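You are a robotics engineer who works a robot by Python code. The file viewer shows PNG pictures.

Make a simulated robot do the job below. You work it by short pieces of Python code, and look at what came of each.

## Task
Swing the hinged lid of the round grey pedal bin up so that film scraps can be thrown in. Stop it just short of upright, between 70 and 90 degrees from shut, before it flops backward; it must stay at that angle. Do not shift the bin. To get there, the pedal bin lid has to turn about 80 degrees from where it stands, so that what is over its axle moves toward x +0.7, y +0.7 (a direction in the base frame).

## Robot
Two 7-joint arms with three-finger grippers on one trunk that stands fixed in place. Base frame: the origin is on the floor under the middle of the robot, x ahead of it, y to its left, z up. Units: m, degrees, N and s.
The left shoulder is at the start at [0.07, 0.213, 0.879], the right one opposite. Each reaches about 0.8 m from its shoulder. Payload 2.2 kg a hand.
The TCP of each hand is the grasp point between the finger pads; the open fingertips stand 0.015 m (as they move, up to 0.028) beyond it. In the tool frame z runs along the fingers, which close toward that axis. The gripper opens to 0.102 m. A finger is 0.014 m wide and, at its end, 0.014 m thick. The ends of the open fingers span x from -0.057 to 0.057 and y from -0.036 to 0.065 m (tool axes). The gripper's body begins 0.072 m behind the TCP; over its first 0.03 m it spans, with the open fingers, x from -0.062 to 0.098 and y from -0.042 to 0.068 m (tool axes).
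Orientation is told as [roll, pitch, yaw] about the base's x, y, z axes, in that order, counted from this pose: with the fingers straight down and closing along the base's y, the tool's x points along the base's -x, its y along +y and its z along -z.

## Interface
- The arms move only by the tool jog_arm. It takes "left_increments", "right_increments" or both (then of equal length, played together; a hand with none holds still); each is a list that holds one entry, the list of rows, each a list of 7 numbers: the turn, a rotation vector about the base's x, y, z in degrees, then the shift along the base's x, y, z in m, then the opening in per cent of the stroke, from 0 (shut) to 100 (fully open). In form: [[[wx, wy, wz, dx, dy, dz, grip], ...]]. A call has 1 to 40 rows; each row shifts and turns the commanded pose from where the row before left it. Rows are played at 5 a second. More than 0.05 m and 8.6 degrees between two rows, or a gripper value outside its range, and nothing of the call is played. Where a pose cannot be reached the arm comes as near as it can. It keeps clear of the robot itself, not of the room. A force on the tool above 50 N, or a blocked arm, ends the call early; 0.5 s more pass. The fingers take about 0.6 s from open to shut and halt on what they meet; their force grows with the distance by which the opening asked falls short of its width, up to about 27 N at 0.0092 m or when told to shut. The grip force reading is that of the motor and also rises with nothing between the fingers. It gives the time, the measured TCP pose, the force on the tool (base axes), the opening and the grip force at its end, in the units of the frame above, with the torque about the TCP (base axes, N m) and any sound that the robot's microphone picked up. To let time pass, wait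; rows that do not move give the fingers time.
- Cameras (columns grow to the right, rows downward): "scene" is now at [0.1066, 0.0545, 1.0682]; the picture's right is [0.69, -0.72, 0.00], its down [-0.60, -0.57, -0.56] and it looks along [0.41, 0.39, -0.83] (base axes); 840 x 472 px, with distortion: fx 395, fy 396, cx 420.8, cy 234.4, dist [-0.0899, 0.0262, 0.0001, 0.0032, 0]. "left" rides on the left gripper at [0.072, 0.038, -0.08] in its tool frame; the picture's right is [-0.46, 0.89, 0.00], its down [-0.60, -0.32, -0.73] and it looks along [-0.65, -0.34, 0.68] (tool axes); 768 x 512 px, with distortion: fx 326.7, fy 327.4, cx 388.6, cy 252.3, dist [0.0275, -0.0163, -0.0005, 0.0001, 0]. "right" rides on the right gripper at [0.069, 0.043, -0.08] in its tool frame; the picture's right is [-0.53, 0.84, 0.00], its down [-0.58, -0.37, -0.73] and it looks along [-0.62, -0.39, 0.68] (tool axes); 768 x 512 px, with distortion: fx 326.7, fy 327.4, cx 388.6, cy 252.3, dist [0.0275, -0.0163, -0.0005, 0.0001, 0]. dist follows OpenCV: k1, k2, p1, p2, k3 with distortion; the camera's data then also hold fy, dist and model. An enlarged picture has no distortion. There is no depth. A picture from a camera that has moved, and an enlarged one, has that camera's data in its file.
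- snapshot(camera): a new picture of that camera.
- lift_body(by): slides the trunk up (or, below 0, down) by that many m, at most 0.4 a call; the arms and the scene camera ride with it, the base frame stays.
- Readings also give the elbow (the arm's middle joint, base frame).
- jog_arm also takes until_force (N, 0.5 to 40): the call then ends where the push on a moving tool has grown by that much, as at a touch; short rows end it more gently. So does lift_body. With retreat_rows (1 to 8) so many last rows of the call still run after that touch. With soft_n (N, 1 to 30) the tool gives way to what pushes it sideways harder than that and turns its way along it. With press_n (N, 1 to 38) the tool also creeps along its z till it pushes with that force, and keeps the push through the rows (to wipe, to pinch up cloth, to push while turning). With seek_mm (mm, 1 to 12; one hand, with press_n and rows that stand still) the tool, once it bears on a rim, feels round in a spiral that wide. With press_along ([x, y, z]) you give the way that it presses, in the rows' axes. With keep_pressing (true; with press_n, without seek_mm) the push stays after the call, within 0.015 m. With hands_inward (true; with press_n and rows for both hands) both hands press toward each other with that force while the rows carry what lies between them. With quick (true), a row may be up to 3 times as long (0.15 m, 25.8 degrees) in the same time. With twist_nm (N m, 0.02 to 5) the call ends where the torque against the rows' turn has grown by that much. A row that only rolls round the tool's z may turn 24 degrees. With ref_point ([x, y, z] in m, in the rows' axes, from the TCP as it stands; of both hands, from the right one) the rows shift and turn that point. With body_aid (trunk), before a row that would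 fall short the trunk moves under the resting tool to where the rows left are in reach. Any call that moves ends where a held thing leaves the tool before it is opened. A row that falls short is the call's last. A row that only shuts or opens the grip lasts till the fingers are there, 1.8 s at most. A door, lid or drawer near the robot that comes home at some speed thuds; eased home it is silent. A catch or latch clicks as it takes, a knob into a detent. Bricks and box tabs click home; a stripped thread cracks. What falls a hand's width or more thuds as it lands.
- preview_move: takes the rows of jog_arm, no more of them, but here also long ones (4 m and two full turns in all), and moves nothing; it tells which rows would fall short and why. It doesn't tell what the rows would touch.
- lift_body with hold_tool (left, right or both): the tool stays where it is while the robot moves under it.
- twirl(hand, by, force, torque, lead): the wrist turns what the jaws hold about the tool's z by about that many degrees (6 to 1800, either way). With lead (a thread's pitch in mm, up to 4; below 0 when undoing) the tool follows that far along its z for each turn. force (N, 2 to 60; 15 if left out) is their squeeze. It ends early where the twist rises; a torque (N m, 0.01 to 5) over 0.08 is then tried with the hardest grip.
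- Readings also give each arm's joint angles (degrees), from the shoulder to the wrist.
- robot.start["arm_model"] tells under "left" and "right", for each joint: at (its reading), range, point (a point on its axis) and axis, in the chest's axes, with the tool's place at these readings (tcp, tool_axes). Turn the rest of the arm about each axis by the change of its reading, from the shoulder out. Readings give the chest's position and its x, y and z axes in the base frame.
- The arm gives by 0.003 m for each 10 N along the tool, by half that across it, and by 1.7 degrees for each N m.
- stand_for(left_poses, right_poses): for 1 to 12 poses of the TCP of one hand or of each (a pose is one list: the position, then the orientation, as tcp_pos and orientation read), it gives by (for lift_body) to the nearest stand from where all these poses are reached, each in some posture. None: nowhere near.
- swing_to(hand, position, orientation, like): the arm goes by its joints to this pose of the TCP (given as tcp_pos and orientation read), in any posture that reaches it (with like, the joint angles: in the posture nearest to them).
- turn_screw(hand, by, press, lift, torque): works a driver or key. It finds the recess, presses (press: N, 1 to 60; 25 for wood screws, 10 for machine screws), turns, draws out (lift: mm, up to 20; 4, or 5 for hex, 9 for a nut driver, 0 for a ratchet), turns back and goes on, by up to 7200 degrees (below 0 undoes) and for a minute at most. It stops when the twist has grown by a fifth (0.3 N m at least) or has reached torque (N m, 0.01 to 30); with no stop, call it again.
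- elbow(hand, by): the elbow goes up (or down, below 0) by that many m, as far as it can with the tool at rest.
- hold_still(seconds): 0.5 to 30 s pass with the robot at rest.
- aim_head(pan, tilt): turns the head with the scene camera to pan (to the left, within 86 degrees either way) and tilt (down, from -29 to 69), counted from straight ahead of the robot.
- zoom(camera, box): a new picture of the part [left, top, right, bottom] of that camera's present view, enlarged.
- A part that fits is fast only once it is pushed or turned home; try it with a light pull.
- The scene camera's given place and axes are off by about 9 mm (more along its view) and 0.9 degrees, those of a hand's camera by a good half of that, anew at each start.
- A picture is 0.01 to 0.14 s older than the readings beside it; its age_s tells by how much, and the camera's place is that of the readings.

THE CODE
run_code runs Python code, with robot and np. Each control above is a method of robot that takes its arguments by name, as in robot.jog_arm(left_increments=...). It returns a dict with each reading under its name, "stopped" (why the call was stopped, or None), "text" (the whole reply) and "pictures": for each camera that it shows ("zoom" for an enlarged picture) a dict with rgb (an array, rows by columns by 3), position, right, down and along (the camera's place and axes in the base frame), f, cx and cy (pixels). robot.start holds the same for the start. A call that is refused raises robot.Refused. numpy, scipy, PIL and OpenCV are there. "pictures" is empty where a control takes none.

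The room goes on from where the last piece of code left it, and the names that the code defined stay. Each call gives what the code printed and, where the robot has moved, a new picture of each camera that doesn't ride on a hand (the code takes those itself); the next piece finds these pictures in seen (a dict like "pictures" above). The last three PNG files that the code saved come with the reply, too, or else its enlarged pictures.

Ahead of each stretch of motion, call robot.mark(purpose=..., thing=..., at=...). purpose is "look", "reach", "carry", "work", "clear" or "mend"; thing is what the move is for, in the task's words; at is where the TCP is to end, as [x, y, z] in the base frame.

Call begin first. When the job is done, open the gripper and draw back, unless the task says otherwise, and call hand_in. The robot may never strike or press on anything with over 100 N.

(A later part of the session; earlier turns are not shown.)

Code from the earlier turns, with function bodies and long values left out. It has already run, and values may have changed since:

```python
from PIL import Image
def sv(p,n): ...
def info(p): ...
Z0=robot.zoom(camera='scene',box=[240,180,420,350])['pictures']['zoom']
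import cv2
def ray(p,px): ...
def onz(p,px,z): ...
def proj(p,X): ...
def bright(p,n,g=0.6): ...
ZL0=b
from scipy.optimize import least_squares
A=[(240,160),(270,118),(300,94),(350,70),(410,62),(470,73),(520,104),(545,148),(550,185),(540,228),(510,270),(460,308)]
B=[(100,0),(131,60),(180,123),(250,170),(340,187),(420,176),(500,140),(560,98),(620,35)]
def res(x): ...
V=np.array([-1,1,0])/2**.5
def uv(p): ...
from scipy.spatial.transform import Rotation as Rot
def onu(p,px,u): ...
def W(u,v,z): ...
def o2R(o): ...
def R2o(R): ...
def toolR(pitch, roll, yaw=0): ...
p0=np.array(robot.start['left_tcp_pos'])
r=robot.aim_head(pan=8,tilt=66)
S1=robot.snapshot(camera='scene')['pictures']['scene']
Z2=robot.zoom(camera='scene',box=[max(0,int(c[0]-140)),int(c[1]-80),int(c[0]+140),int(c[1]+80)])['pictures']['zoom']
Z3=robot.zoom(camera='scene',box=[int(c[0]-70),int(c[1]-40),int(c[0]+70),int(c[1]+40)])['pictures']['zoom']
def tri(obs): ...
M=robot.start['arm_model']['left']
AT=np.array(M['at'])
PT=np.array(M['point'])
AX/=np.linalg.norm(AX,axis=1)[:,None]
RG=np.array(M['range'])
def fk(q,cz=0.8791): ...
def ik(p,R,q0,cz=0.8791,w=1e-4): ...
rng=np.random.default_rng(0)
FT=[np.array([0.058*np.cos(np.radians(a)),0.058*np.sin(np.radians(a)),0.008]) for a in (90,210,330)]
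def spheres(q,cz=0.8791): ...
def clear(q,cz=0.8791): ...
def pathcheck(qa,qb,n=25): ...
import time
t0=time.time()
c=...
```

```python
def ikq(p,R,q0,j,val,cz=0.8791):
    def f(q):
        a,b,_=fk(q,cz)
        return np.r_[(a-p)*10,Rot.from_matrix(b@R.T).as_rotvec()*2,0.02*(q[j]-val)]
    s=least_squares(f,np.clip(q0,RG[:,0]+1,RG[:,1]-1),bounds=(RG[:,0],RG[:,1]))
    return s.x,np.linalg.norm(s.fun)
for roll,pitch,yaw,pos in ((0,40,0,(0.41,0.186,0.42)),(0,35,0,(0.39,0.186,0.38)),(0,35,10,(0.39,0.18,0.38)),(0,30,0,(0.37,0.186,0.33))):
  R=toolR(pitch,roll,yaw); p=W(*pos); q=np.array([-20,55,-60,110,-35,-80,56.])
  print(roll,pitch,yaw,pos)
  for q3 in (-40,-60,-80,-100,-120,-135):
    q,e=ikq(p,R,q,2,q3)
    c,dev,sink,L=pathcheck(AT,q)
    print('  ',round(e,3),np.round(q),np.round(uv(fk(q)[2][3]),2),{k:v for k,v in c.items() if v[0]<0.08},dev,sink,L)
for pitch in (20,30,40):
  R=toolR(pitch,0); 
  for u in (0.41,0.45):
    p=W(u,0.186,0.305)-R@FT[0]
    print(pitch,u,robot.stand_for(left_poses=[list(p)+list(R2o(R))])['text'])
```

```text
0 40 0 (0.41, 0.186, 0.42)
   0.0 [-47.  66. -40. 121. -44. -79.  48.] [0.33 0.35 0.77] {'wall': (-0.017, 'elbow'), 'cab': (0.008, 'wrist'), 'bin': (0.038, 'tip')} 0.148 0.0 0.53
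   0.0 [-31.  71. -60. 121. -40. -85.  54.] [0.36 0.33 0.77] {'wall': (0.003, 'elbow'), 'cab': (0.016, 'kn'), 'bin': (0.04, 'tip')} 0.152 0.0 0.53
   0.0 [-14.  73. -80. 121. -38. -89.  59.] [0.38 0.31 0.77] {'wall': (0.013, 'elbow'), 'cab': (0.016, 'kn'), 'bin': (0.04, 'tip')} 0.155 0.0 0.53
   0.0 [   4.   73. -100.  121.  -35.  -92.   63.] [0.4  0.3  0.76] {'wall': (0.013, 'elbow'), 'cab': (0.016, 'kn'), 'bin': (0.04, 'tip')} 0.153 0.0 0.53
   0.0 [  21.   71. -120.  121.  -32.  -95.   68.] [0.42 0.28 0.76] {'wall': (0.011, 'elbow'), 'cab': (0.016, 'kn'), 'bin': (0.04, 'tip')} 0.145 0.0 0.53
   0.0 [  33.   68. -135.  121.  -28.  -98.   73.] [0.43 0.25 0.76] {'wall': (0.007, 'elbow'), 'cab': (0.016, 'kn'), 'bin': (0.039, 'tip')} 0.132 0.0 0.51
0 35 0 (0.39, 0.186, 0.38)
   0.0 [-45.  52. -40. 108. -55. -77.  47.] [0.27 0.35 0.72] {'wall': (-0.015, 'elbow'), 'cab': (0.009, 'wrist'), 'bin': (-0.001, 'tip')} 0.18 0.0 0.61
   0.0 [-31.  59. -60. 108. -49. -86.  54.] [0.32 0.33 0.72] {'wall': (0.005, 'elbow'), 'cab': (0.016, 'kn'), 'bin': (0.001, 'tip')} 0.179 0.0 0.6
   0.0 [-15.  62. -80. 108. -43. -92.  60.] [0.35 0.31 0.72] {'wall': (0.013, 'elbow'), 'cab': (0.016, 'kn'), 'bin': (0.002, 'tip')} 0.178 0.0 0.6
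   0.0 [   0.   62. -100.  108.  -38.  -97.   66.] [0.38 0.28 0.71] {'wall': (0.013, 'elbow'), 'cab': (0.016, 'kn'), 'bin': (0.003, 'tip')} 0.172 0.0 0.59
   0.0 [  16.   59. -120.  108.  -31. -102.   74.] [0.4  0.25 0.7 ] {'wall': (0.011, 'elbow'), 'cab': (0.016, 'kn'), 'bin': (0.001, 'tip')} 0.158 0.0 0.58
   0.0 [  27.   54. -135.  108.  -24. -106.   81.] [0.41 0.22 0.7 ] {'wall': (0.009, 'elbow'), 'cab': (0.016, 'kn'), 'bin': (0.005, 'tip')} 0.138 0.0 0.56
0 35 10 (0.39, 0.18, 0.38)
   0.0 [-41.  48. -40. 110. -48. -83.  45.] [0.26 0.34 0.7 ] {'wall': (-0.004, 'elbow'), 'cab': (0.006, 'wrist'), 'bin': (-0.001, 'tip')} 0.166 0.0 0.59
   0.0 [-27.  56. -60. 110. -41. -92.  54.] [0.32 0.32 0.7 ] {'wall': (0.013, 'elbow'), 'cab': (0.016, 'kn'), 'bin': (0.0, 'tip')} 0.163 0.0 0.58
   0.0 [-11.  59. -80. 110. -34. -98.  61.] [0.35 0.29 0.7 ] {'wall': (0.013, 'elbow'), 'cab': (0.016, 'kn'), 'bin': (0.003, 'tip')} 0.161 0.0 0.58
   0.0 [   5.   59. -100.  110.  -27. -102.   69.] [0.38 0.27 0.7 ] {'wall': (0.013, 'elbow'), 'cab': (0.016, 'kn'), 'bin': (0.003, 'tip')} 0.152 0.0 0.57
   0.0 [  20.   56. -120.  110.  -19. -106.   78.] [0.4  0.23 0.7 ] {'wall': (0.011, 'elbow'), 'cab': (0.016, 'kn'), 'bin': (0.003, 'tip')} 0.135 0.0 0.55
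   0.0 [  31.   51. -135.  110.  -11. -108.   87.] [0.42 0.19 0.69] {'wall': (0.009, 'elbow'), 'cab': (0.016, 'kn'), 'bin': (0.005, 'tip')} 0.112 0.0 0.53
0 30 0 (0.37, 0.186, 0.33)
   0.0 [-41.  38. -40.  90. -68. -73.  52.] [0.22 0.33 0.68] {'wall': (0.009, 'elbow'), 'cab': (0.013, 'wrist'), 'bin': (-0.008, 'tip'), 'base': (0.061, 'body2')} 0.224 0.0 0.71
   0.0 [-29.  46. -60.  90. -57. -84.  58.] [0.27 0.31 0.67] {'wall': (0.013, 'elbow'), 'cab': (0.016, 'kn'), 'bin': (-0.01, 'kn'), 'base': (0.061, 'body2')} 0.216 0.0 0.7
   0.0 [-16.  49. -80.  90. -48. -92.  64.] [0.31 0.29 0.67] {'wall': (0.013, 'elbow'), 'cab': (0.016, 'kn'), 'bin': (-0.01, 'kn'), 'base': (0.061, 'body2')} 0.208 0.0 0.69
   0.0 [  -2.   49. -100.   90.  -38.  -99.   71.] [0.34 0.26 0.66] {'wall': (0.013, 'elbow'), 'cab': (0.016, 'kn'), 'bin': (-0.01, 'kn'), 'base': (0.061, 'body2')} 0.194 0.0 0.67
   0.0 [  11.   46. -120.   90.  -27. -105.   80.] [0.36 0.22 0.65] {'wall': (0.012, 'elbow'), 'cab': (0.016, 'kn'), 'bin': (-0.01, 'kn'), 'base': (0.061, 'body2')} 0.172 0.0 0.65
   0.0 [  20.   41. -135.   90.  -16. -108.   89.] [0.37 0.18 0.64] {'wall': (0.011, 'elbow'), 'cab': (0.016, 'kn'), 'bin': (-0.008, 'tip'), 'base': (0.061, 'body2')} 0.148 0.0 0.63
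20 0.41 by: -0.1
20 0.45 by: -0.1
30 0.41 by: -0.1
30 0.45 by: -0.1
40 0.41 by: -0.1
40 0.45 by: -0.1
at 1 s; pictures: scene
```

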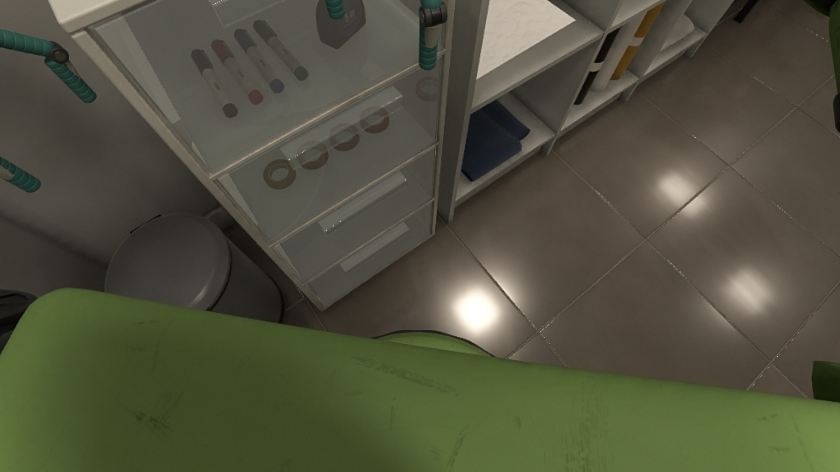

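```python
R1=toolR(38,0,0); p1=W(0.395,0.186,0.425)
q1,e=ikq(p1,R1,np.array([4,73,-100,121,-35,-92,63.]),2,-100); print(q1,e,pathcheck(AT,q1))
for t in np.linspace(0,1,14):
    q=AT+(q1-AT)*t; f=fk(q); c=clear(q)
    print(round(t,2),'tcp',np.round(uv(f[0]),3),'el',np.round(uv(f[2][3]),3),'wr',np.round(uv(f[2][5]),3),{k:(float(v[0]),v[1]) for k,v in c.items() if v[0]<0.08})
for z in (0.26,0.28,0.3,0.33,0.36,0.425):
    print(z,robot.stand_for(left_poses=[list(W(0.40,0.186,z))+list(R2o(toolR(30,0)))])['text'])
q=q1.copy()
for th in (0,20,40,60,80):
    tip=W(0.72-0.275*np.cos(np.radians(th)),0.186,0.315+0.275*np.sin(np.radians(th)))
    R=toolR(30-th*0.35,0); p=tip-R@FT[0]
    for q3 in (-60,-100,-130):
        q,e=ikq(p,R,q,2,q3); print(th,round(e,3),np.round(q),np.round(uv(fk(q)[2][3]),3))
```

```text
[   1.3613   70.5535 -100.      121.3716  -37.5436  -96.9151   63.0105] 6.057613056105953e-14 ({'wall': (0.013, 'elbow'), 'back': (0.257, 'tip'), 'cab': (0.016, 'kn'), 'bin': (0.045, 'tip'), 'base': (0.16, 'kn'), 'trunk': (0.117, 'wrist')}, np.float64(0.159), np.float64(0.0), np.float64(0.54))
0.0 tcp [0.478 0.085 0.799] el [0.332 0.322 1.039] wr [0.477 0.084 1.013] {'wall': (0.013, 'elbow'), 'cab': (0.016, 'kn')}
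0.08 tcp [0.503 0.115 0.757] el [0.353 0.321 1.022] wr [0.497 0.087 0.969] {'wall': (0.014, 'elbow'), 'cab': (0.043, 'kn')}
0.15 tcp [0.523 0.146 0.717] el [0.371 0.319 1.003] wr [0.509 0.09  0.922] {'wall': (0.016, 'elbow'), 'cab': (0.042, 'wrist')}
0.23 tcp [0.536 0.175 0.678] el [0.386 0.317 0.982] wr [0.514 0.093 0.874] {'wall': (0.018, 'elbow'), 'cab': (0.038, 'wrist')}
0.31 tcp [0.545 0.201 0.642] el [0.399 0.315 0.96 ] wr [0.512 0.097 0.825] {'wall': (0.02, 'elbow'), 'cab': (0.042, 'wrist')}
0.38 tcp [0.55  0.224 0.609] el [0.41  0.313 0.937] wr [0.502 0.102 0.778] {'wall': (0.022, 'elbow'), 'cab': (0.047, 'wrist')}
0.46 tcp [0.55  0.241 0.578] el [0.417 0.31  0.913] wr [0.485 0.108 0.732] {'wall': (0.025, 'elbow'), 'cab': (0.053, 'wrist')}
0.54 tcp [0.546 0.252 0.549] el [0.422 0.308 0.889] wr [0.461 0.116 0.69 ] {'wall': (0.027, 'elbow'), 'cab': (0.061, 'wrist')}
0.62 tcp [0.538 0.256 0.522] el [0.423 0.306 0.865] wr [0.431 0.124 0.652] {'wall': (0.029, 'elbow'), 'cab': (0.07, 'wrist')}
0.69 tcp [0.524 0.253 0.497] el [0.423 0.304 0.841] wr [0.396 0.134 0.62 ] {'wall': (0.031, 'elbow')}
0.77 tcp [0.503 0.243 0.473] el [0.419 0.302 0.817] wr [0.357 0.146 0.594] {'wall': (0.033, 'elbow'), 'bin': (0.075, 'tip')}
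0.85 tcp [0.475 0.228 0.452] el [0.413 0.3   0.794] wr [0.315 0.158 0.574] {'wall': (0.035, 'elbow'), 'bin': (0.057, 'tip')}
0.92 tcp [0.439 0.209 0.435] el [0.404 0.299 0.773] wr [0.271 0.172 0.562] {'wall': (0.036, 'elbow'), 'bin': (0.044, 'tip')}
1.0 tcp [0.395 0.186 0.425] el [0.393 0.297 0.752] wr [0.227 0.186 0.556] {'wall': (0.038, 'elbow'), 'bin': (0.067, 'tip')}
0.26 by: -0.1
0.28 by: -0.1
0.3 by: -0.1
0.33 by: 0.0
0.36 by: 0.0
0.425 by: 0.0
0 0.0 [-21.  38. -60.  69. -58. -73.  65.] [0.265 0.273 0.638]
0 0.0 [   1.   41. -100.   69.  -35.  -86.   78.] [0.324 0.228 0.633]
0 0.0 [  16.   36. -130.   69.  -16.  -92.   91.] [0.349 0.176 0.626]
20 0.0 [-25.  51. -60.  91. -56. -86.  59.] [0.302 0.31  0.684]
20 0.0 [   2.   54. -100.   91.  -39. -100.   71.] [0.364 0.26  0.679]
20 0.0 [  22.   48. -130.   91.  -22. -107.   84.] [0.395 0.204 0.671]
40 0.0 [-24.  64. -60. 105. -53. -94.  57.] [0.349 0.321 0.733]
40 0.0 [   7.   66. -100.  105.  -41. -104.   66.] [0.398 0.279 0.733]
40 0.0 [  30.   62. -130.  105.  -30. -111.   76.] [0.428 0.235 0.73 ]
60 0.0 [-17.  75. -60. 107. -48. -93.  58.] [0.389 0.315 0.777]
60 0.0 [  17.   76. -100.  107.  -41.  -99.   65.] [0.419 0.287 0.783]
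60 0.0 [  42.   73. -130.  107.  -34. -104.   71.] [0.441 0.26  0.786]
80 0.0 [ -7.  77. -60.  96. -46. -84.  61.] [0.407 0.303 0.787]
80 0.0 [  27.   78. -100.   96.  -40.  -89.   66.] [0.431 0.281 0.798]
80 0.0 [  52.   76. -130.   96.  -34.  -93.   71.] [0.448 0.259 0.806]
at 1 s; pictures: scene
```

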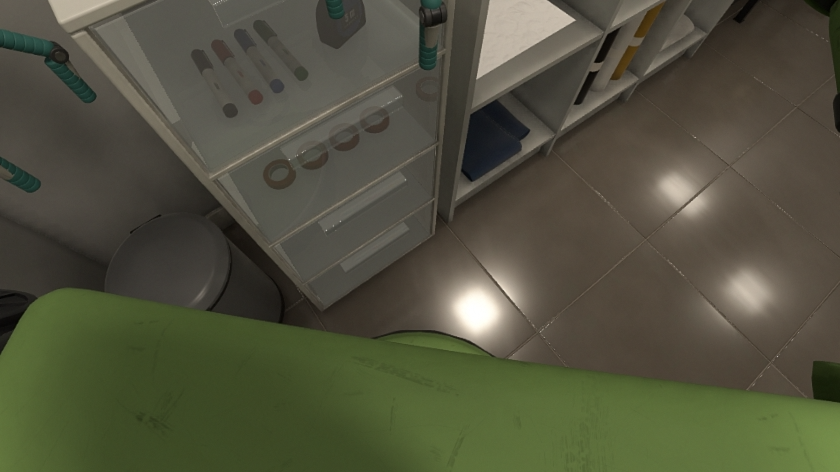

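```python
robot.mark(purpose="reach",thing="pedal bin lid",at=[float(x) for x in p1])
r=robot.swing_to(hand='left',position=[float(x) for x in p1],orientation=[float(x) for x in R2o(R1)],like=[float(x) for x in q1]); print(r['text']); last=r
print(uv(np.array(r['left_elbow'])))
L1=robot.snapshot(camera='left')['pictures']['left']; info(L1); bright(L1,'l1.png')
```

```text
clock: 5.7
left_tcp_pos: [0.1478, 0.4114, 0.4241]
left_orientation: [52.0, 0.0, -44.9]
left_force: [0.6, 0.1, 0.2]
left_ft_torque: [0.02, 0.03, -0.02]
left_finger_gap: 0.0999
left_gripper_force: 0.0
left_joint angles: [0.5, 70.7, -99.0, 121.4, -37.8, -96.6, 62.8]
left_elbow: [0.0633, 0.4874, 0.7561]
right_tcp_pos: [0.4073, 0.0701, 0.8474]
right_orientation: [0.0, 0.1, 0.1]
right_force: [-0.1, 0.2, 0.4]
right_ft_torque: [0.0, 0.02, 0.03]
right_finger_gap: 0.0996
right_gripper_force: 0.0
right_joint angles: [106.5, 0.9, -74.9, 81.7, -75.2, 107.0, -94.8]
right_elbow: [0.355, -0.1884, 0.9728]
trunk travel left (down, up): [-0.417, 0.523]
chest position: [0.0, -0.0002, 0.8793]
chest axes: [[1.0, 0.0, 0.0], [0.0, 1.0, 0.0], [0.0, 0.0, 1.0]]
head pan, tilt: [8.0, 65.9]
[0.3894 0.2999 0.7561]
{'position': [0.0692, 0.4342, 0.5031], 'right': [0.7146, 0.0576, 0.6971], 'down': [-0.1171, -0.9727, 0.2005], 'along': [0.6897, -0.225, -0.6883], 'f': 326.7, 'cx': 388.6, 'cy': 252.3, 'fy': 327.4, 'dist': [0.0275, -0.0163, -0.0005, 0.0001, 0.0], 'model': 'radial', 'age_s': 0.04}
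at 6 s; pictures: scene, l1.png
```

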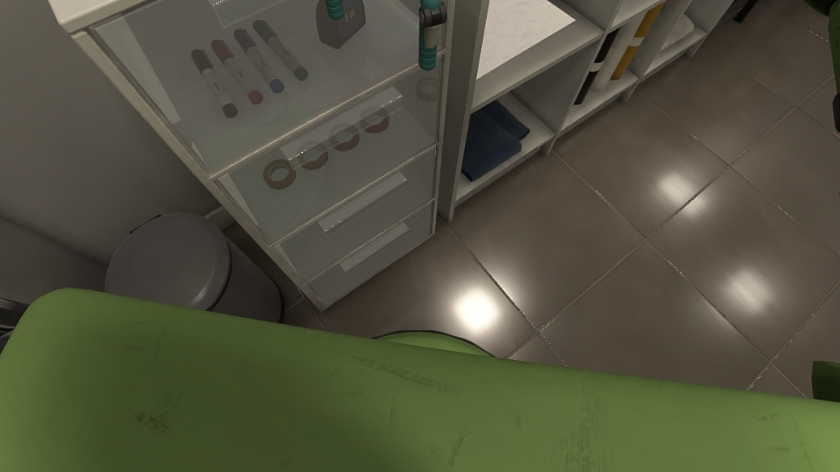

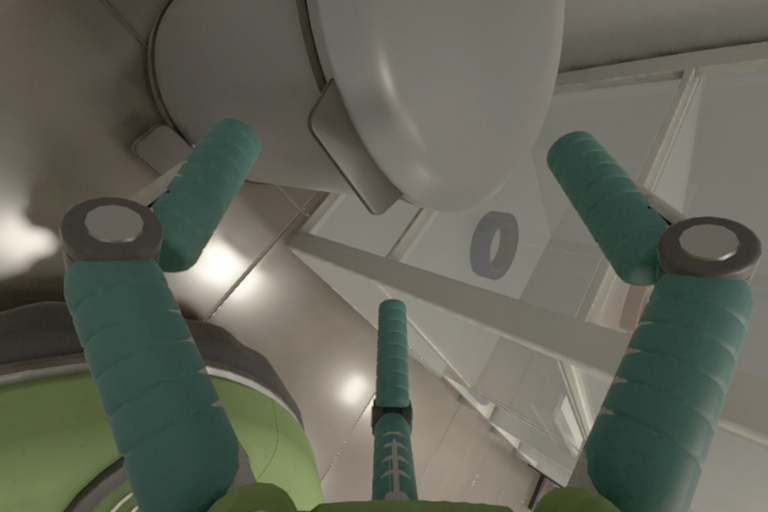

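```python
ZL1=robot.zoom(camera='left',box=[240,65,480,225])['pictures']['zoom']; bright(ZL1,'zl1.png'); info(ZL1)
ZL1b=robot.zoom(camera='left',box=[270,0,600,220])['pictures']['zoom']; bright(ZL1b,'zl1b.png'); info(ZL1b)
c=proj(S1,W(0.72,0.186,0.33))[0]
Z4=robot.zoom(camera='scene',box=[int(c[0]-70),int(c[1]-30),int(c[0]+70),int(c[1]+50)])['pictures']['zoom']; bright(Z4,'z4.png'); info(Z4)
```

```text
{'position': [0.0692, 0.4342, 0.5031], 'right': [0.7146, 0.0576, 0.6971], 'down': [-0.1171, -0.9727, 0.2005], 'along': [0.6897, -0.225, -0.6883], 'f': 1049.6, 'cx': 474.9, 'cy': 597.2, 'age_s': 0.04}
{'position': [0.0692, 0.4342, 0.5031], 'right': [0.7146, 0.0576, 0.6971], 'down': [-0.1171, -0.9727, 0.2005], 'along': [0.6897, -0.225, -0.6883], 'f': 765.7, 'cx': 276.9, 'cy': 584.8, 'age_s': 0.04}
{'position': [0.1141, 0.009, 1.0557], 'right': [0.1393, -0.9903, 0.0], 'down': [-0.904, -0.1271, -0.4082], 'along': [0.4042, 0.0568, -0.9129], 'f': 2082.5, 'cx': 1957.1, 'cy': 245.3, 'age_s': 0.052}
at 6 s; pictures: zl1.png, zl1b.png, z4.png
```

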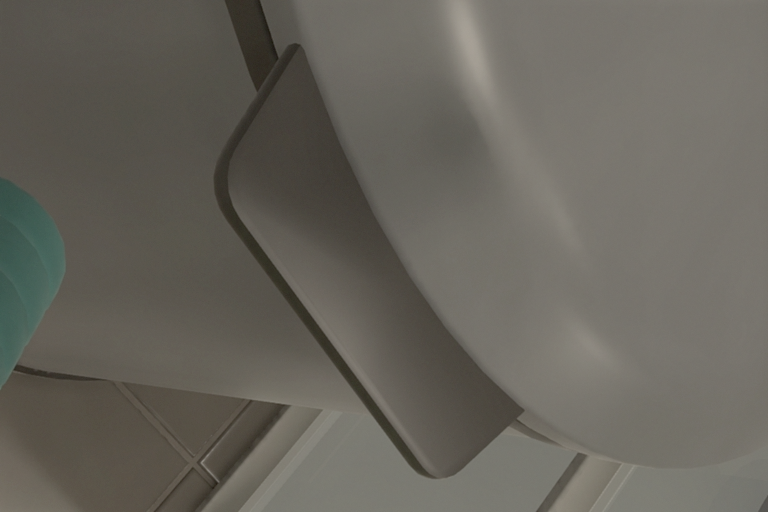

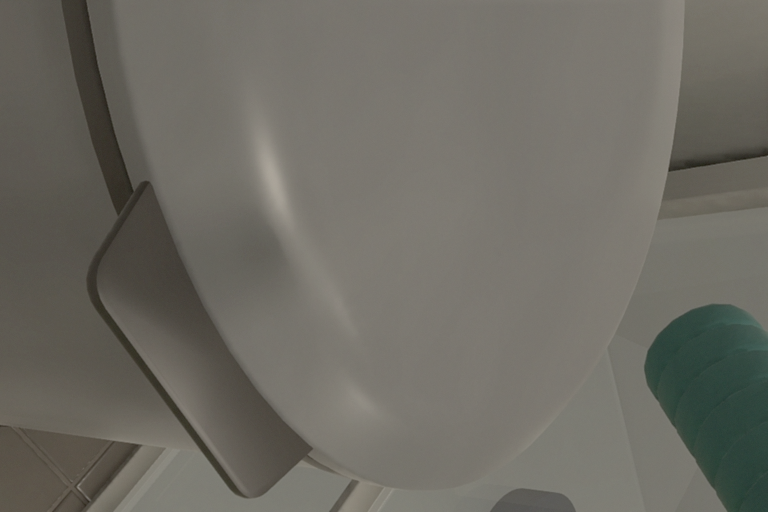

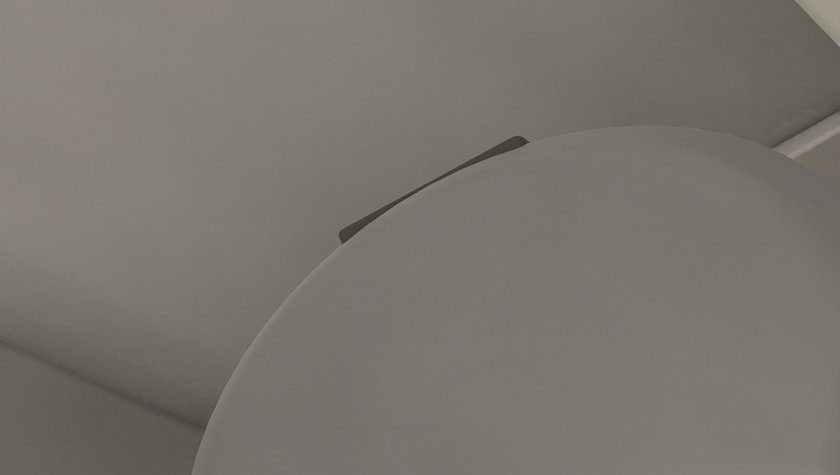

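```python
X,e=tri([(ZL1,(523,410)),(Z3,(521,120))]); print(uv(X),e)
for z in (0.31,0.32,0.33):
    print(z)
    for n,q in dict(rootL=(301,45),rootR=(523,410),sideL=(236,152),edge1=(240,218),edge2=(415,456),sideR=(460,470),mid=(400,262)).items(): print('  ',n,uv(onz(ZL1,q,z)))
    Q=[(301,45),(335,135),(370,208),(400,262),(440,325),(480,372),(523,410)]
    P=np.array([uv(onz(ZL1,q,z))[:2] for q in Q]+[uv(onz(ZL0,q,z))[:2] for q in B])
    s=least_squares(lambda x:np.hypot(*(P-x[:2]).T)-x[2],[.58,.18,.13]); print('  circle',s.x,np.abs(s.fun).max())
    P=np.array([uv(onz(Z0,q,z+0.005))[:2] for q in A])
    s=least_squares(lambda x:np.hypot(*(P-x[:2]).T)-x[2],[.58,.18,.13]); print('  circle scene',s.x,np.abs(s.fun).max())
    print('  hinge',uv(onz(Z4,(338,231),z)),uv(onz(Z4,(519,134),z)),uv(onz(ZL0,(632,35),z)),uv(onz(ZL0,(655,0),z)))
# base ring of the bin
P=np.array([uv(onz(L1,q,0.0))[:2] for q in [(165,8),(150,38),(147,65),(153,97),(166,125)]]+[uv(onz(ZL1,q,0.01))[:2] for q in [(20,371),(60,379),(100,380)]])
s=least_squares(lambda x:np.hypot(*(P-x[:2]).T)-x[2],[.58,.18,.13]); print('bottom',s.x,np.abs(s.fun).max())
# fingertip
pt=np.array(last['left_tcp_pos']);Rt=o2R(last['left_orientation'])
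for f in FT: print(proj(L1,pt+Rt@f), proj(L1,pt+Rt@(f+[0,0,0.007])),proj(L1,pt+Rt@(f+[0,0,-0.03])))
```

```text
[0.4575 0.1398 0.3563] [array([-8.1,  7.4]), array([-4.7, -4.7])]
0.31
   rootL [0.4926 0.2047 0.31  ]
   rootR [0.493  0.1018 0.31  ]
   sideL [0.466  0.1992 0.31  ]
   edge1 [0.4581 0.1898 0.31  ]
   edge2 [0.4585 0.1203 0.31  ]
   sideR [0.4667 0.1066 0.31  ]
   mid [0.4849 0.1569 0.31  ]
  circle [0.5992 0.1634 0.1173] 0.00919934792659978
  circle scene [0.5966 0.191  0.1329] 0.0013868594983787175
  hinge [0.7416 0.2301 0.31  ] [0.7402 0.1571 0.31  ] [0.7275 0.15   0.31  ] [0.7286 0.1633 0.31  ]
0.32
   rootL [0.4855 0.2074 0.32  ]
   rootR [0.4859 0.1099 0.32  ]
   sideL [0.4603 0.2022 0.32  ]
   edge1 [0.4528 0.1933 0.32  ]
   edge2 [0.4532 0.1274 0.32  ]
   sideR [0.4609 0.1144 0.32  ]
   mid [0.4783 0.1621 0.32  ]
  circle [0.595  0.1681 0.119 ] 0.0067763016911830815
  circle scene [0.5902 0.188  0.1311] 0.001368446572277665
  hinge [0.7328 0.2261 0.32  ] [0.7314 0.154  0.32  ] [0.7227 0.1502 0.32  ] [0.7238 0.1632 0.32  ]
0.33
   rootL [0.4785 0.2102 0.33  ]
   rootR [0.4788 0.118  0.33  ]
   sideL [0.4546 0.2053 0.33  ]
   edge1 [0.4475 0.1969 0.33  ]
   edge2 [0.4479 0.1346 0.33  ]
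   sideR [0.4552 0.1223 0.33  ]
   mid [0.4716 0.1674 0.33  ]
  circle [0.5908 0.1729 0.1208] 0.00448867059618642
  circle scene [0.5838 0.1849 0.1294] 0.0013500326233841509
  hinge [0.724 0.222 0.33 ] [0.7227 0.1509 0.33  ] [0.7178 0.1504 0.33  ] [0.7189 0.1632 0.33  ]
bottom [0.5798 0.1789 0.1247] 0.00138221863255239
[[557.9219 162.2601]] [[550.1745 150.165 ]] [[601.9623 230.6272]]
[[383.5527 314.7526]] [[383.7049 302.8612]] [[382.7787 375.0335]]
[[220.5813 150.2245]] [[228.5022 138.3472]] [[175.1691 217.9421]]
at 6 s; pictures: none, as the robot has not moved
```

```python
Q=[(301,45),(335,135),(370,208),(400,262),(440,325),(480,372),(523,410)]
for z in (0.34,0.345,0.35,0.355,0.36,0.365):
    print(z)
    print('  ',{n:np.round(uv(onz(ZL1,q,z))[:2],4).tolist() for n,q in dict(rootL=(301,45),rootR=(523,410),edge1=(240,218),edge2=(415,456),mid=(400,262)).items()})
    P=np.array([uv(onz(ZL1,q,z))[:2] for q in Q]+[uv(onz(ZL0,q,z))[:2] for q in B])
    s=least_squares(lambda x:np.hypot(*(P-x[:2]).T)-x[2],[.58,.18,.13]); print('  circle',s.x,np.abs(s.fun).max())
    P=np.array([uv(onz(Z0,q,z+0.003))[:2] for q in A])
    s=least_squares(lambda x:np.hypot(*(P-x[:2]).T)-x[2],[.58,.18,.13]); print('  circle scene',s.x,np.abs(s.fun).max())
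    print('  hinge',uv(onz(Z4,(338,231),z)),uv(onz(Z4,(519,134),z)),uv(onz(ZL0,(632,35),z)),uv(onz(ZL0,(655,0),z)))
for nm,R,tipi in (('top',toolR(25,0),0),('top',toolR(30,0),0),('top',toolR(20,0),0)):
    p=W(0.405,0.177,0.325)-R@FT[tipi]; pb=W(0.443,0.177,0.325)-R@FT[tipi]
    rv=Rot.from_matrix(R@Rt.T).as_rotvec(degrees=True)
    print(uv(p),robot.preview_move(left_increments=[[list(rv)+list(p-pt)+[100],[0,0,0]+list(pb-p)+[100]]])['text'])
```

```text
0.34
   {'rootL': [0.4714, 0.213], 'rootR': [0.4717, 0.1261], 'edge1': [0.4422, 0.2004], 'edge2': [0.4426, 0.1417], 'mid': [0.4649, 0.1726]}
  circle [0.5867 0.1778 0.1226] 0.003449319139236129
  circle scene [0.5787 0.1825 0.128 ] 0.0013353033488671673
  hinge [0.7152 0.2179 0.34  ] [0.7139 0.1478 0.34  ] [0.713  0.1506 0.34  ] [0.714  0.1632 0.34  ]
0.345
   {'rootL': [0.4679, 0.2144], 'rootR': [0.4681, 0.1301], 'edge1': [0.4396, 0.2022], 'edge2': [0.4399, 0.1453], 'mid': [0.4616, 0.1752]}
  circle [0.5846 0.1803 0.1236] 0.003167831799604115
  circle scene [0.5754 0.181  0.1271] 0.0013260970692629825
  hinge [0.7109 0.2159 0.345 ] [0.7095 0.1463 0.345 ] [0.7106 0.1508 0.345 ] [0.7116 0.1632 0.345 ]
0.35
   {'rootL': [0.4643, 0.2157], 'rootR': [0.4646, 0.1342], 'edge1': [0.4369, 0.2039], 'edge2': [0.4373, 0.1488], 'mid': [0.4582, 0.1778]}
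  circle [0.5825 0.1828 0.1247] 0.002902567815819407
  circle scene [0.5722 0.1795 0.1262] 0.001316890478735594
  hinge [0.7065 0.2138 0.35  ] [0.7052 0.1447 0.35  ] [0.7081 0.1509 0.35  ] [0.7092 0.1632 0.35  ]
0.355
   {'rootL': [0.4608, 0.2171], 'rootR': [0.461, 0.1382], 'edge1': [0.4343, 0.2057], 'edge2': [0.4346, 0.1524], 'mid': [0.4549, 0.1805]}
  circle [0.5805 0.1853 0.1257] 0.0026526657715001956
  circle scene [0.569  0.178  0.1253] 0.0013076835958812788
  hinge [0.7021 0.2118 0.355 ] [0.7008 0.1432 0.355 ] [0.7057 0.151  0.355 ] [0.7068 0.1632 0.355 ]
0.36
   {'rootL': [0.4572, 0.2185], 'rootR': [0.4575, 0.1423], 'edge1': [0.4316, 0.2075], 'edge2': [0.432, 0.156], 'mid': [0.4515, 0.1831]}
  circle [0.5784 0.1878 0.1268] 0.002417337157601007
  circle scene [0.5658 0.1765 0.1244] 0.0012984764146484057
  hinge [0.6977 0.2097 0.36  ] [0.6964 0.1416 0.36  ] [0.7033 0.1511 0.36  ] [0.7043 0.1632 0.36  ]
0.365
   {'rootL': [0.4537, 0.2199], 'rootR': [0.4539, 0.1463], 'edge1': [0.429, 0.2092], 'edge2': [0.4293, 0.1595], 'mid': [0.4482, 0.1857]}
  circle [0.5763 0.1903 0.1279] 0.002347869188887519
  circle scene [0.5626 0.175  0.1235] 0.0012892689151925152
  hinge [0.6933 0.2077 0.365 ] [0.692  0.1401 0.365 ] [0.7009 0.1512 0.365 ] [0.7019 0.1632 0.365 ]
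[0.3732 0.177  0.2758] every row is in reach
[0.3691 0.177  0.2788] every row is in reach
[0.3776 0.177  0.2732] every row is in reach
at 6 s; pictures: scene
```

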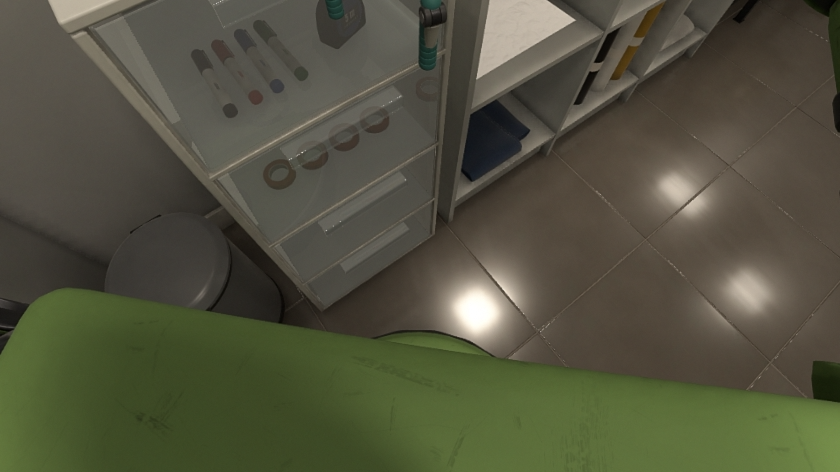

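```python
cmd=[p1.copy(),R1.copy()]
def rows_for(poses,grip=100):
    p,R=cmd; rows=[]
    for a,b in poses:
        rows.append([float(x) for x in np.r_[Rot.from_matrix(b@R.T).as_rotvec(degrees=True),a-p,grip]]); p,R=a,b
    return rows
def ease(n): 
    t=np.arange(1,n+1)/n; return 0.5*t+0.5*(3*t**2-2*t**3)
def line(p,R,n):
    rv=Rot.from_matrix(R@cmd[1].T).as_rotvec()
    return [(cmd[0]+(p-cmd[0])*s,Rot.from_rotvec(rv*s).as_matrix()@cmd[1]) for s in ease(n)]
def show(r):
    p=np.array(r['left_tcp_pos']);R=o2R(r['left_orientation'])
    print('stopped',r['stopped'],'tcp',uv(p),'tip',uv(p+R@FT[0]),'ori',r['left_orientation'],'F',uv(np.array(r['left_force'])),'T',r['left_ft_torque'],'elbow',uv(np.array(r['left_elbow'])),'q',r['left_joint angles'],'chest',r['chest position'],'gap',r['left_finger_gap'])
    print([l for l in r['text'].split('\n') if not l.startswith(('left_','right_','chest','trunk','head'))])
def play(poses,**k):
    global last
    r=robot.jog_arm(left_increments=[rows_for(poses)],**k); last=r
    if r['stopped']: cmd[0]=np.array(r['left_tcp_pos']); cmd[1]=o2R(r['left_orientation'])
    else: cmd[0],cmd[1]=poses[-1]
    show(r); return r
R2=toolR(22,0); p2=W(0.402,0.178,0.326)-R2@FT[0]
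ps=line(p2,R2,9); print(robot.preview_move(left_increments=[rows_for(ps)])['text'])
robot.mark(purpose="reach",thing="pedal bin lid",at=[float(x) for x in p2])
play(ps)
L2=robot.snapshot(camera='left')['pictures']['left']; info(L2); bright(L2,'l2.png')
ZL2=robot.zoom(camera='left',box=[420,0,720,200])['pictures']['zoom']; bright(ZL2,'zl2.png')
```

```text
every row is in reach
stopped None tcp [0.3724 0.1773 0.2747] tip [0.4016 0.1772 0.3254] ori [67.9, 0.0, -45.2] F [ 0.0707 -1.2021  0.3   ] T [-0.03, -0.02, -0.01] elbow [0.2768 0.2166 0.6128] q [-4.9, 32.7, -96.1, 60.4, -40.2, -94.8, 77.9] chest [0.0, -0.0002, 0.8791] gap 0.0999
['clock: 7.9', "left joints allow a turn about the tool's z of: [180.0, -100.0]"]
{'position': [0.0441, 0.3973, 0.3392], 'right': [0.5637, -0.0962, 0.8204], 'down': [-0.1397, -0.99, -0.0201], 'along': [0.8141, -0.1032, -0.5714], 'f': 326.7, 'cx': 388.6, 'cy': 252.3, 'fy': 327.4, 'dist': [0.0275, -0.0163, -0.0005, 0.0001, 0.0], 'model': 'radial', 'age_s': 0.038}
at 8 s; pictures: scene, l2.png, zl2.png
```

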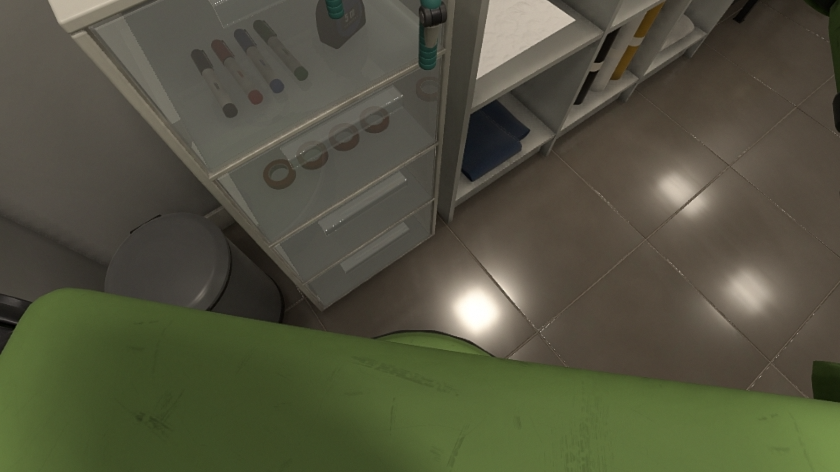

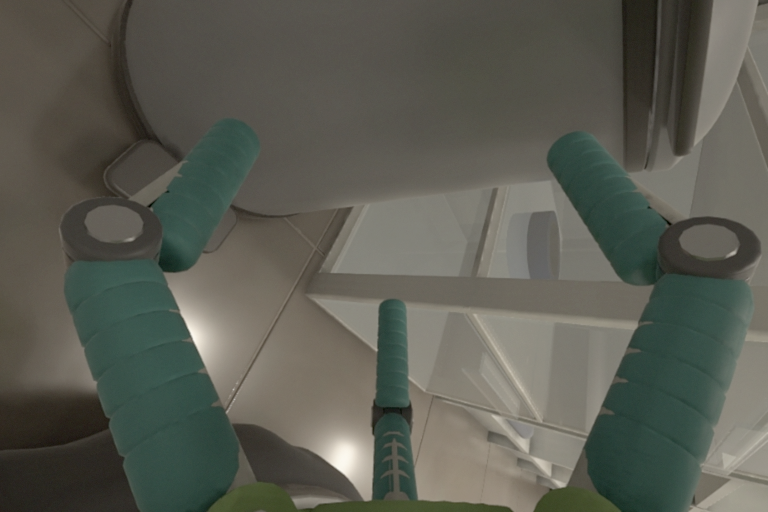

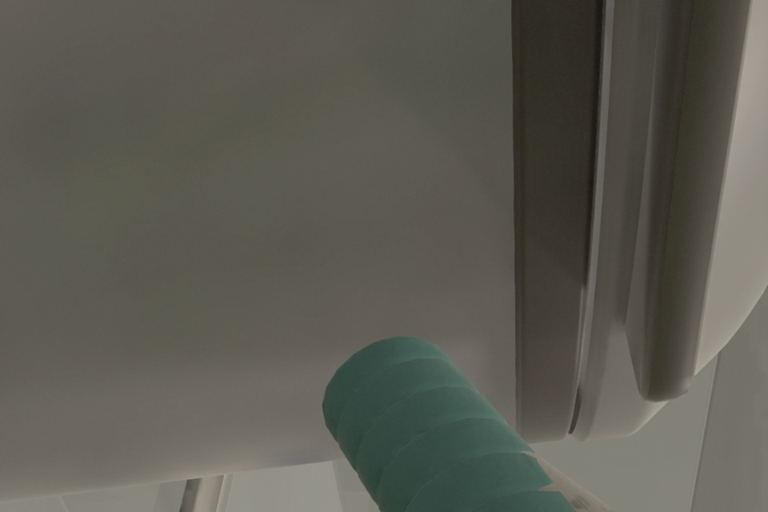

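```python
def plane(p,a,b):
    o,r1=ray(p,a);_,r2=ray(p,b);n=np.cross(r1,r2);n/=np.linalg.norm(n);return n,n@o
n1,d1=plane(ZL1,(236,218),(413,459));n2,d2=plane(ZL2,(750,0),(694,370))
for v in (0.15,0.2): print('top edge',uv(np.linalg.solve(np.array([n1,n2,V]),[d1,d2,v])))
n1,d1=plane(ZL1,(225,220),(408,464));n2,d2=plane(ZL2,(688,0),(648,380))
for v in (0.15,0.2): print('bottom edge',uv(np.linalg.solve(np.array([n1,n2,V]),[d1,d2,v])))
def oncyl(p,q,c,rad):
    o,r=ray(p,q);o2=uv(o);r2=uv(r);d=o2[:2]-c;a=r2[:2]@r2[:2];b=d@r2[:2];cc=d@d-rad**2
    t=(-b-np.sqrt(max(b*b-a*cc,0)))/a;return o2+t*r2
C=np.array([0.582,0.179])
for n,q in dict(bandlo=(513,50),bandhi=(601,50),lidlo=(611,50),tabroot=(655,50),tabroot2=(627,325)).items(): print(n,oncyl(ZL2,q,C,0.125))
def tang(p,q,c):
    o,r=ray(p,q);o2=uv(o);r2=uv(r);d=c-o2[:2];t=d@r2[:2]/(r2[:2]@r2[:2]);x=o2+t*r2;return x,np.linalg.norm(x[:2]-c)
for q in [(100,490),(320,462),(545,442),(610,438)]: print('tangent',tang(ZL2,q,C))
P=np.array([uv(onz(L2,q,0.0))[:2] for q in [(120,10),(113,50),(118,90),(135,130)]]+[uv(onz(L2,q,0.01))[:2] for q in [(245,213),(270,217),(295,214)]])
s=least_squares(lambda x:np.hypot(*(P-x[:2]).T)-x[2],[.58,.18,.13]); print('bottom',s.x,np.abs(s.fun).max())
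pt=np.array(last['left_tcp_pos']);Rt=o2R(last['left_orientation'])
def onv(p,px,v):
    o,r=ray(p,px); return o+r*(v-o@V)/(r@V)
for q in [(577,160),(560,138),(597,140),(550,168),(640,250),(705,250)]: print('finger',q,uv(onv(L2,q,pt@V)))
```

```text
top edge [0.431  0.15   0.3606]
top edge [0.431  0.2    0.3603]
bottom edge [0.4319 0.15   0.3561]
bottom edge [0.4317 0.2    0.3556]
bandlo [0.4573 0.1881 0.3418]
bandhi [0.4571 0.1845 0.351 ]
lidlo [0.4571 0.1841 0.352 ]
tabroot [0.457  0.1823 0.3565]
tabroot2 [0.4649 0.1352 0.3572]
tangent (array([0.4983, 0.0846, 0.2379]), np.float64(0.12614455283990006))
tangent (array([0.498 , 0.0845, 0.3   ]), np.float64(0.12643993140010623))
tangent (array([0.4957, 0.0836, 0.3479]), np.float64(0.1286422931582673))
tangent (array([0.4947, 0.0833, 0.3596]), np.float64(0.1295726836308711))
bottom [0.5848 0.1778 0.1283] 0.0011905220197838129
finger (577, 160) [0.4007 0.1773 0.3298]
finger (560, 138) [0.4129 0.1773 0.3246]
finger (597, 140) [0.4083 0.1773 0.3346]
finger (550, 168) [0.399  0.1773 0.3228]
finger (640, 250) [0.3671 0.1773 0.3431]
finger (705, 250) [0.3668 0.1773 0.3534]
at 8 s; pictures: none, as the robot has not moved
```

```python
H=np.array([0.710,0.350]); vc=0.180
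def arcpose(th,rad=0.2715,off=None):
    pitch=22-0.15*max(th,0)
    if off is None: off=-0.0045-0.0045*np.clip(1-th/20,0,1)
    t=np.radians(th)
    tip=W(H[0]-rad*np.cos(t)+off*np.sin(t),vc,H[1]+rad*np.sin(t)+off*np.cos(t))
    R=toolR(pitch,0); return tip-R@FT[0],R
q=np.array(last['left_joint angles'])
for th in range(0,81,10):
    q,e=ik(*arcpose(th),q,w=1e-3); print(th,round(e,3),np.round(q),np.round(uv(fk(q)[2][3]),3))
ins=[(W(u,v,z)-R2@FT[0],R2) for u,v,z in [(0.410,0.1785,0.3265),(0.421,0.179,0.3275),(0.431,0.1797,0.329),(0.4365,vc,0.331),(0.4385,vc,0.334)]]
arc=[arcpose(t) for t in (0,2,4.5,7.5,11,15,19,23,27,31,35,39,42.5,45)]
print(robot.preview_move(left_increments=[rows_for(ins+arc+[arcpose(t) for t in range(50,85,5)])])['text'])
robot.mark(purpose="reach",thing="pedal bin lid",at=[float(x) for x in ins[-1][0]])
play(ins)
L3=robot.snapshot(camera='left')['pictures']['left']; bright(L3,'l3.png')
ZL3=robot.zoom(camera='left',box=[468,60,768,260])['pictures']['zoom']; bright(ZL3,'zl3.png')
if not last['stopped'] and np.linalg.norm(last['left_force'])<3:
    robot.mark(purpose="work",thing="pedal bin lid",at=[float(x) for x in arcpose(80)[0]])
    play(arc)
    L4=robot.snapshot(camera='left')['pictures']['left']; bright(L4,'l4.png')
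```

```text
0 0.001 [ -2.  39. -96.  67. -40. -94.  76.] [0.31  0.229 0.627]
10 0.001 [  -2.   47.  -96.   83.  -41. -101.   71.] [0.337 0.252 0.654]
20 0.001 [  -1.   55.  -96.   96.  -43. -105.   67.] [0.361 0.269 0.684]
30 0.001 [   1.   63.  -96.  106.  -44. -107.   64.] [0.381 0.281 0.715]
40 0.0 [   3.   70.  -95.  113.  -44. -107.   62.] [0.397 0.291 0.749]
50 0.0 [   6.   77.  -93.  118.  -43. -104.   60.] [0.41  0.299 0.784]
60 0.0 [  9.  83. -91. 119. -41. -98.  60.] [0.417 0.304 0.816]
70 0.0 [ 12.  87. -88. 117. -38. -92.  59.] [0.42  0.306 0.838]
80 0.0 [ 15.  89. -85. 112. -36. -84.  59.] [0.421 0.306 0.848]
every row is in reach
stopped None tcp [0.4092 0.1788 0.2822] tip [0.4386 0.1787 0.3328] ori [67.7, 0.1, -45.1] F [ 0.2121  0.495  -0.1   ] T [0.02, -0.01, 0.0] elbow [0.306  0.2273 0.6247] q [-2.5, 37.8, -95.2, 64.6, -39.9, -92.0, 76.5] chest [0.0, -0.0002, 0.8791] gap 0.0999
['clock: 9.2', "left joints allow a turn about the tool's z of: [270.0, -100.0]"]
stopped None tcp [0.4905 0.1798 0.4838] tip [0.5137 0.1801 0.5376] ori [74.5, -0.2, -44.8] F [-0.9192  0.495  -0.5   ] T [0.02, -0.08, 0.02] elbow [0.4018 0.2956 0.7632] q [3.6, 73.5, -93.2, 116.0, -43.7, -105.5, 60.7] chest [-0.0001, -0.0002, 0.879] gap 0.0999
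['clock: 12.5', "left joints allow a turn about the tool's z of: [240.0, -110.0]"]
at 12 s; pictures: scene, l3.png, zl3.png, l4.png
```

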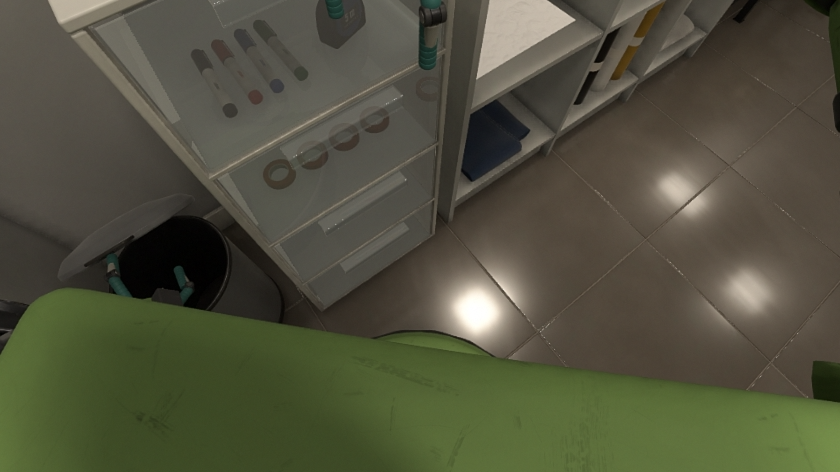

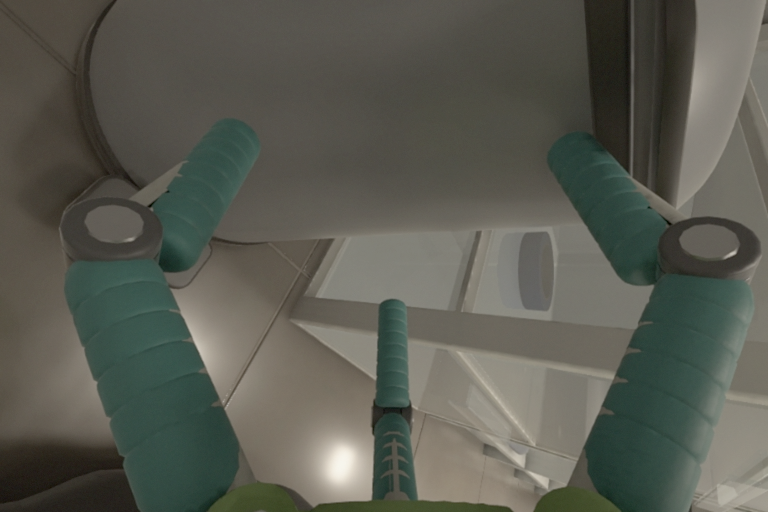

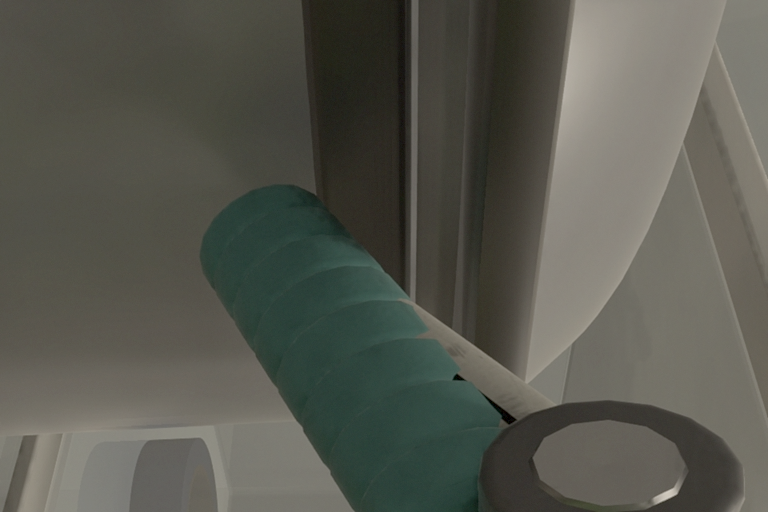

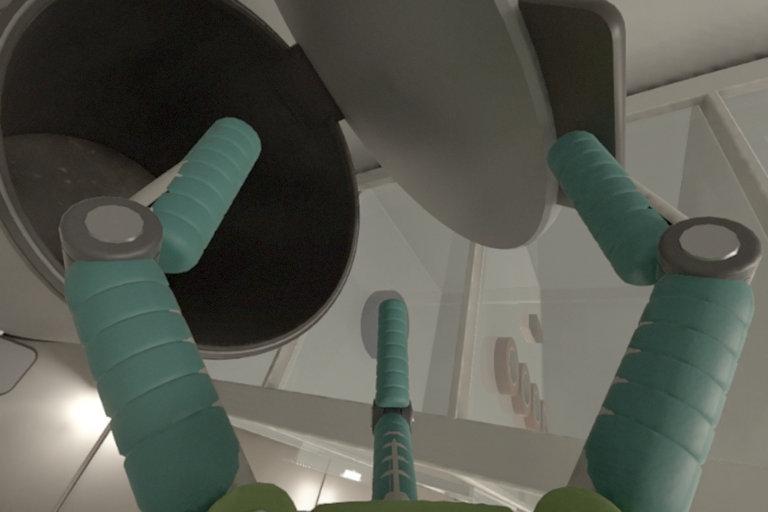

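```python
def lidpt(th,rad,v,n,H=H):
    t=np.radians(th); return W(H[0]-rad*np.cos(t)+n*np.sin(t),v,H[1]+rad*np.sin(t)+n*np.cos(t))
def overlay(p,th,name,H=H,off=W(0.002,0,0.0035),g=0.55,vc=0.180):
    im=(255*(p['rgb']/255.)**g).astype(np.uint8).copy()
    a=np.radians(np.arange(0,360,4))
    def dots(P,col):
        P=np.array(P)+off
        ok=((P-np.array(p['position']))@np.array(p['along']))/np.linalg.norm(P-np.array(p['position']),axis=1)>0.55
        for x in proj(p,P)[ok]: cv2.circle(im,(int(round(x[0])),int(round(x[1]))),1,col,-1)
    dots([lidpt(th,H[0]-0.580+0.1295*np.cos(x),vc+0.1295*np.sin(x),0.3485-H[1],H) for x in a],(255,0,0))
    dots([W(0.580+0.1285*np.cos(x),vc+0.1285*np.sin(x),0.3475) for x in a],(0,255,0))
    dots([lidpt(th,H[0]-0.429,v,0.3525-H[1],H) for v in np.linspace(vc-0.038,vc+.038,12)],(255,255,0))
    Image.fromarray(im).save(name)
overlay(L4,45,'o4.png')
ZL4=robot.zoom(camera='left',box=[220,10,430,150])['pictures']['zoom']; bright(ZL4,'zl4.png',0.45)
Z5=robot.zoom(camera='scene',box=[40,170,300,320])['pictures']['zoom']; bright(Z5,'z5.png')
```

```text
at 12 s; pictures: o4.png, zl4.png, z5.png
```

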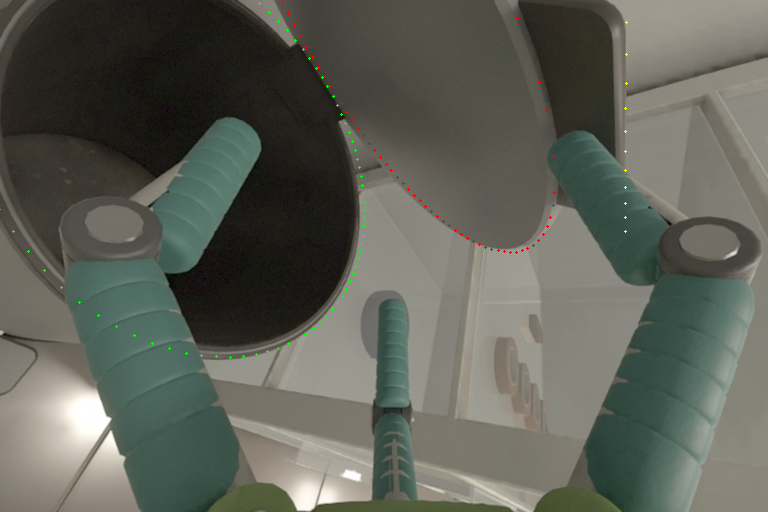

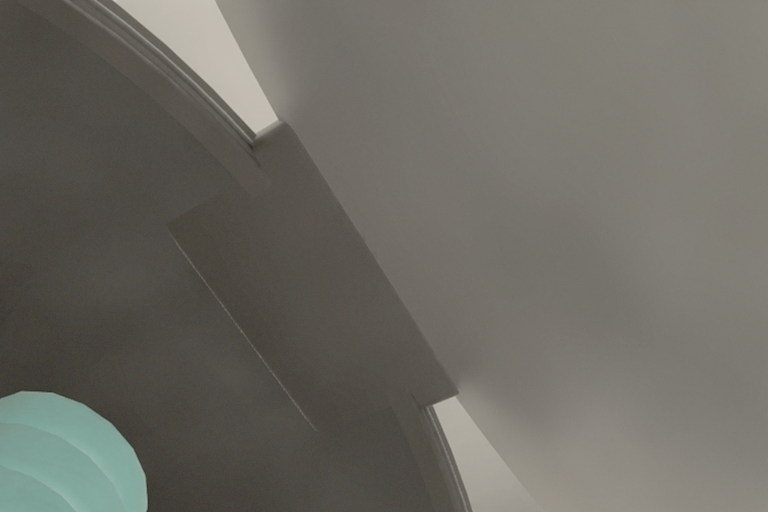

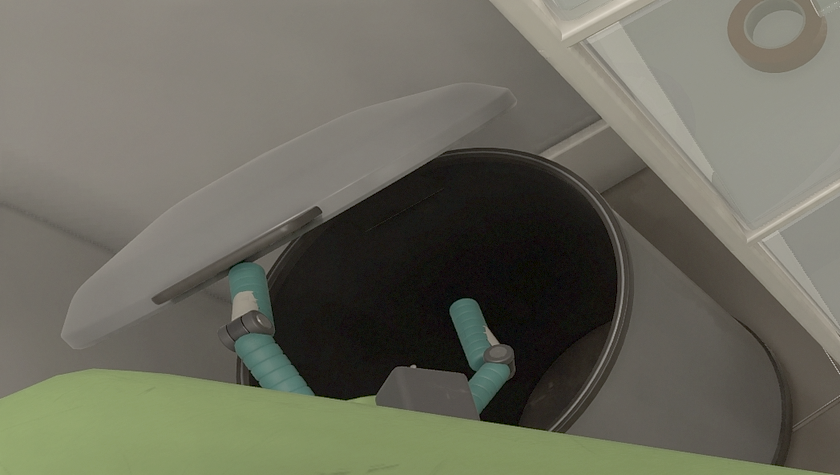

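```python
def arc2(th):
    R=toolR(15.25-(th-45)*10.25/35,0); return lidpt(th,0.2715,vc,-0.0045-0.001*(th-45)/35)-R@FT[0],R
arcb=[arc2(t) for t in (47,50,54,58,62,66,69.5,72.5,75,77,78.5,79.4,79.8)]
print(robot.preview_move(left_increments=[rows_for(arcb)])['text'])
robot.mark(purpose="work",thing="pedal bin lid",at=[float(x) for x in arcb[-1][0]])
play(arcb)
L5=robot.snapshot(camera='left')['pictures']['left']; overlay(L5,80,'o5.png')
Z6=robot.zoom(camera='scene',box=[0,70,400,320])['pictures']['zoom']; bright(Z6,'z6.png')
```

```text
every row is in reach
stopped None tcp [0.6422 0.1792 0.5601] tip [0.6555 0.179  0.6171] ori [84.7, 0.2, -44.8] F [0.2828 0.4243 0.2   ] T [-0.01, -0.02, -0.05] elbow [0.4215 0.3007 0.8303] q [13.1, 85.8, -83.0, 108.6, -39.3, -88.2, 59.9] chest [0.0, -0.0002, 0.8789] gap 0.0999
['clock: 15.5', "left joints allow a turn about the tool's z of: [230.0, -110.0]"]
at 15 s; pictures: scene, o5.png, z6.png
```

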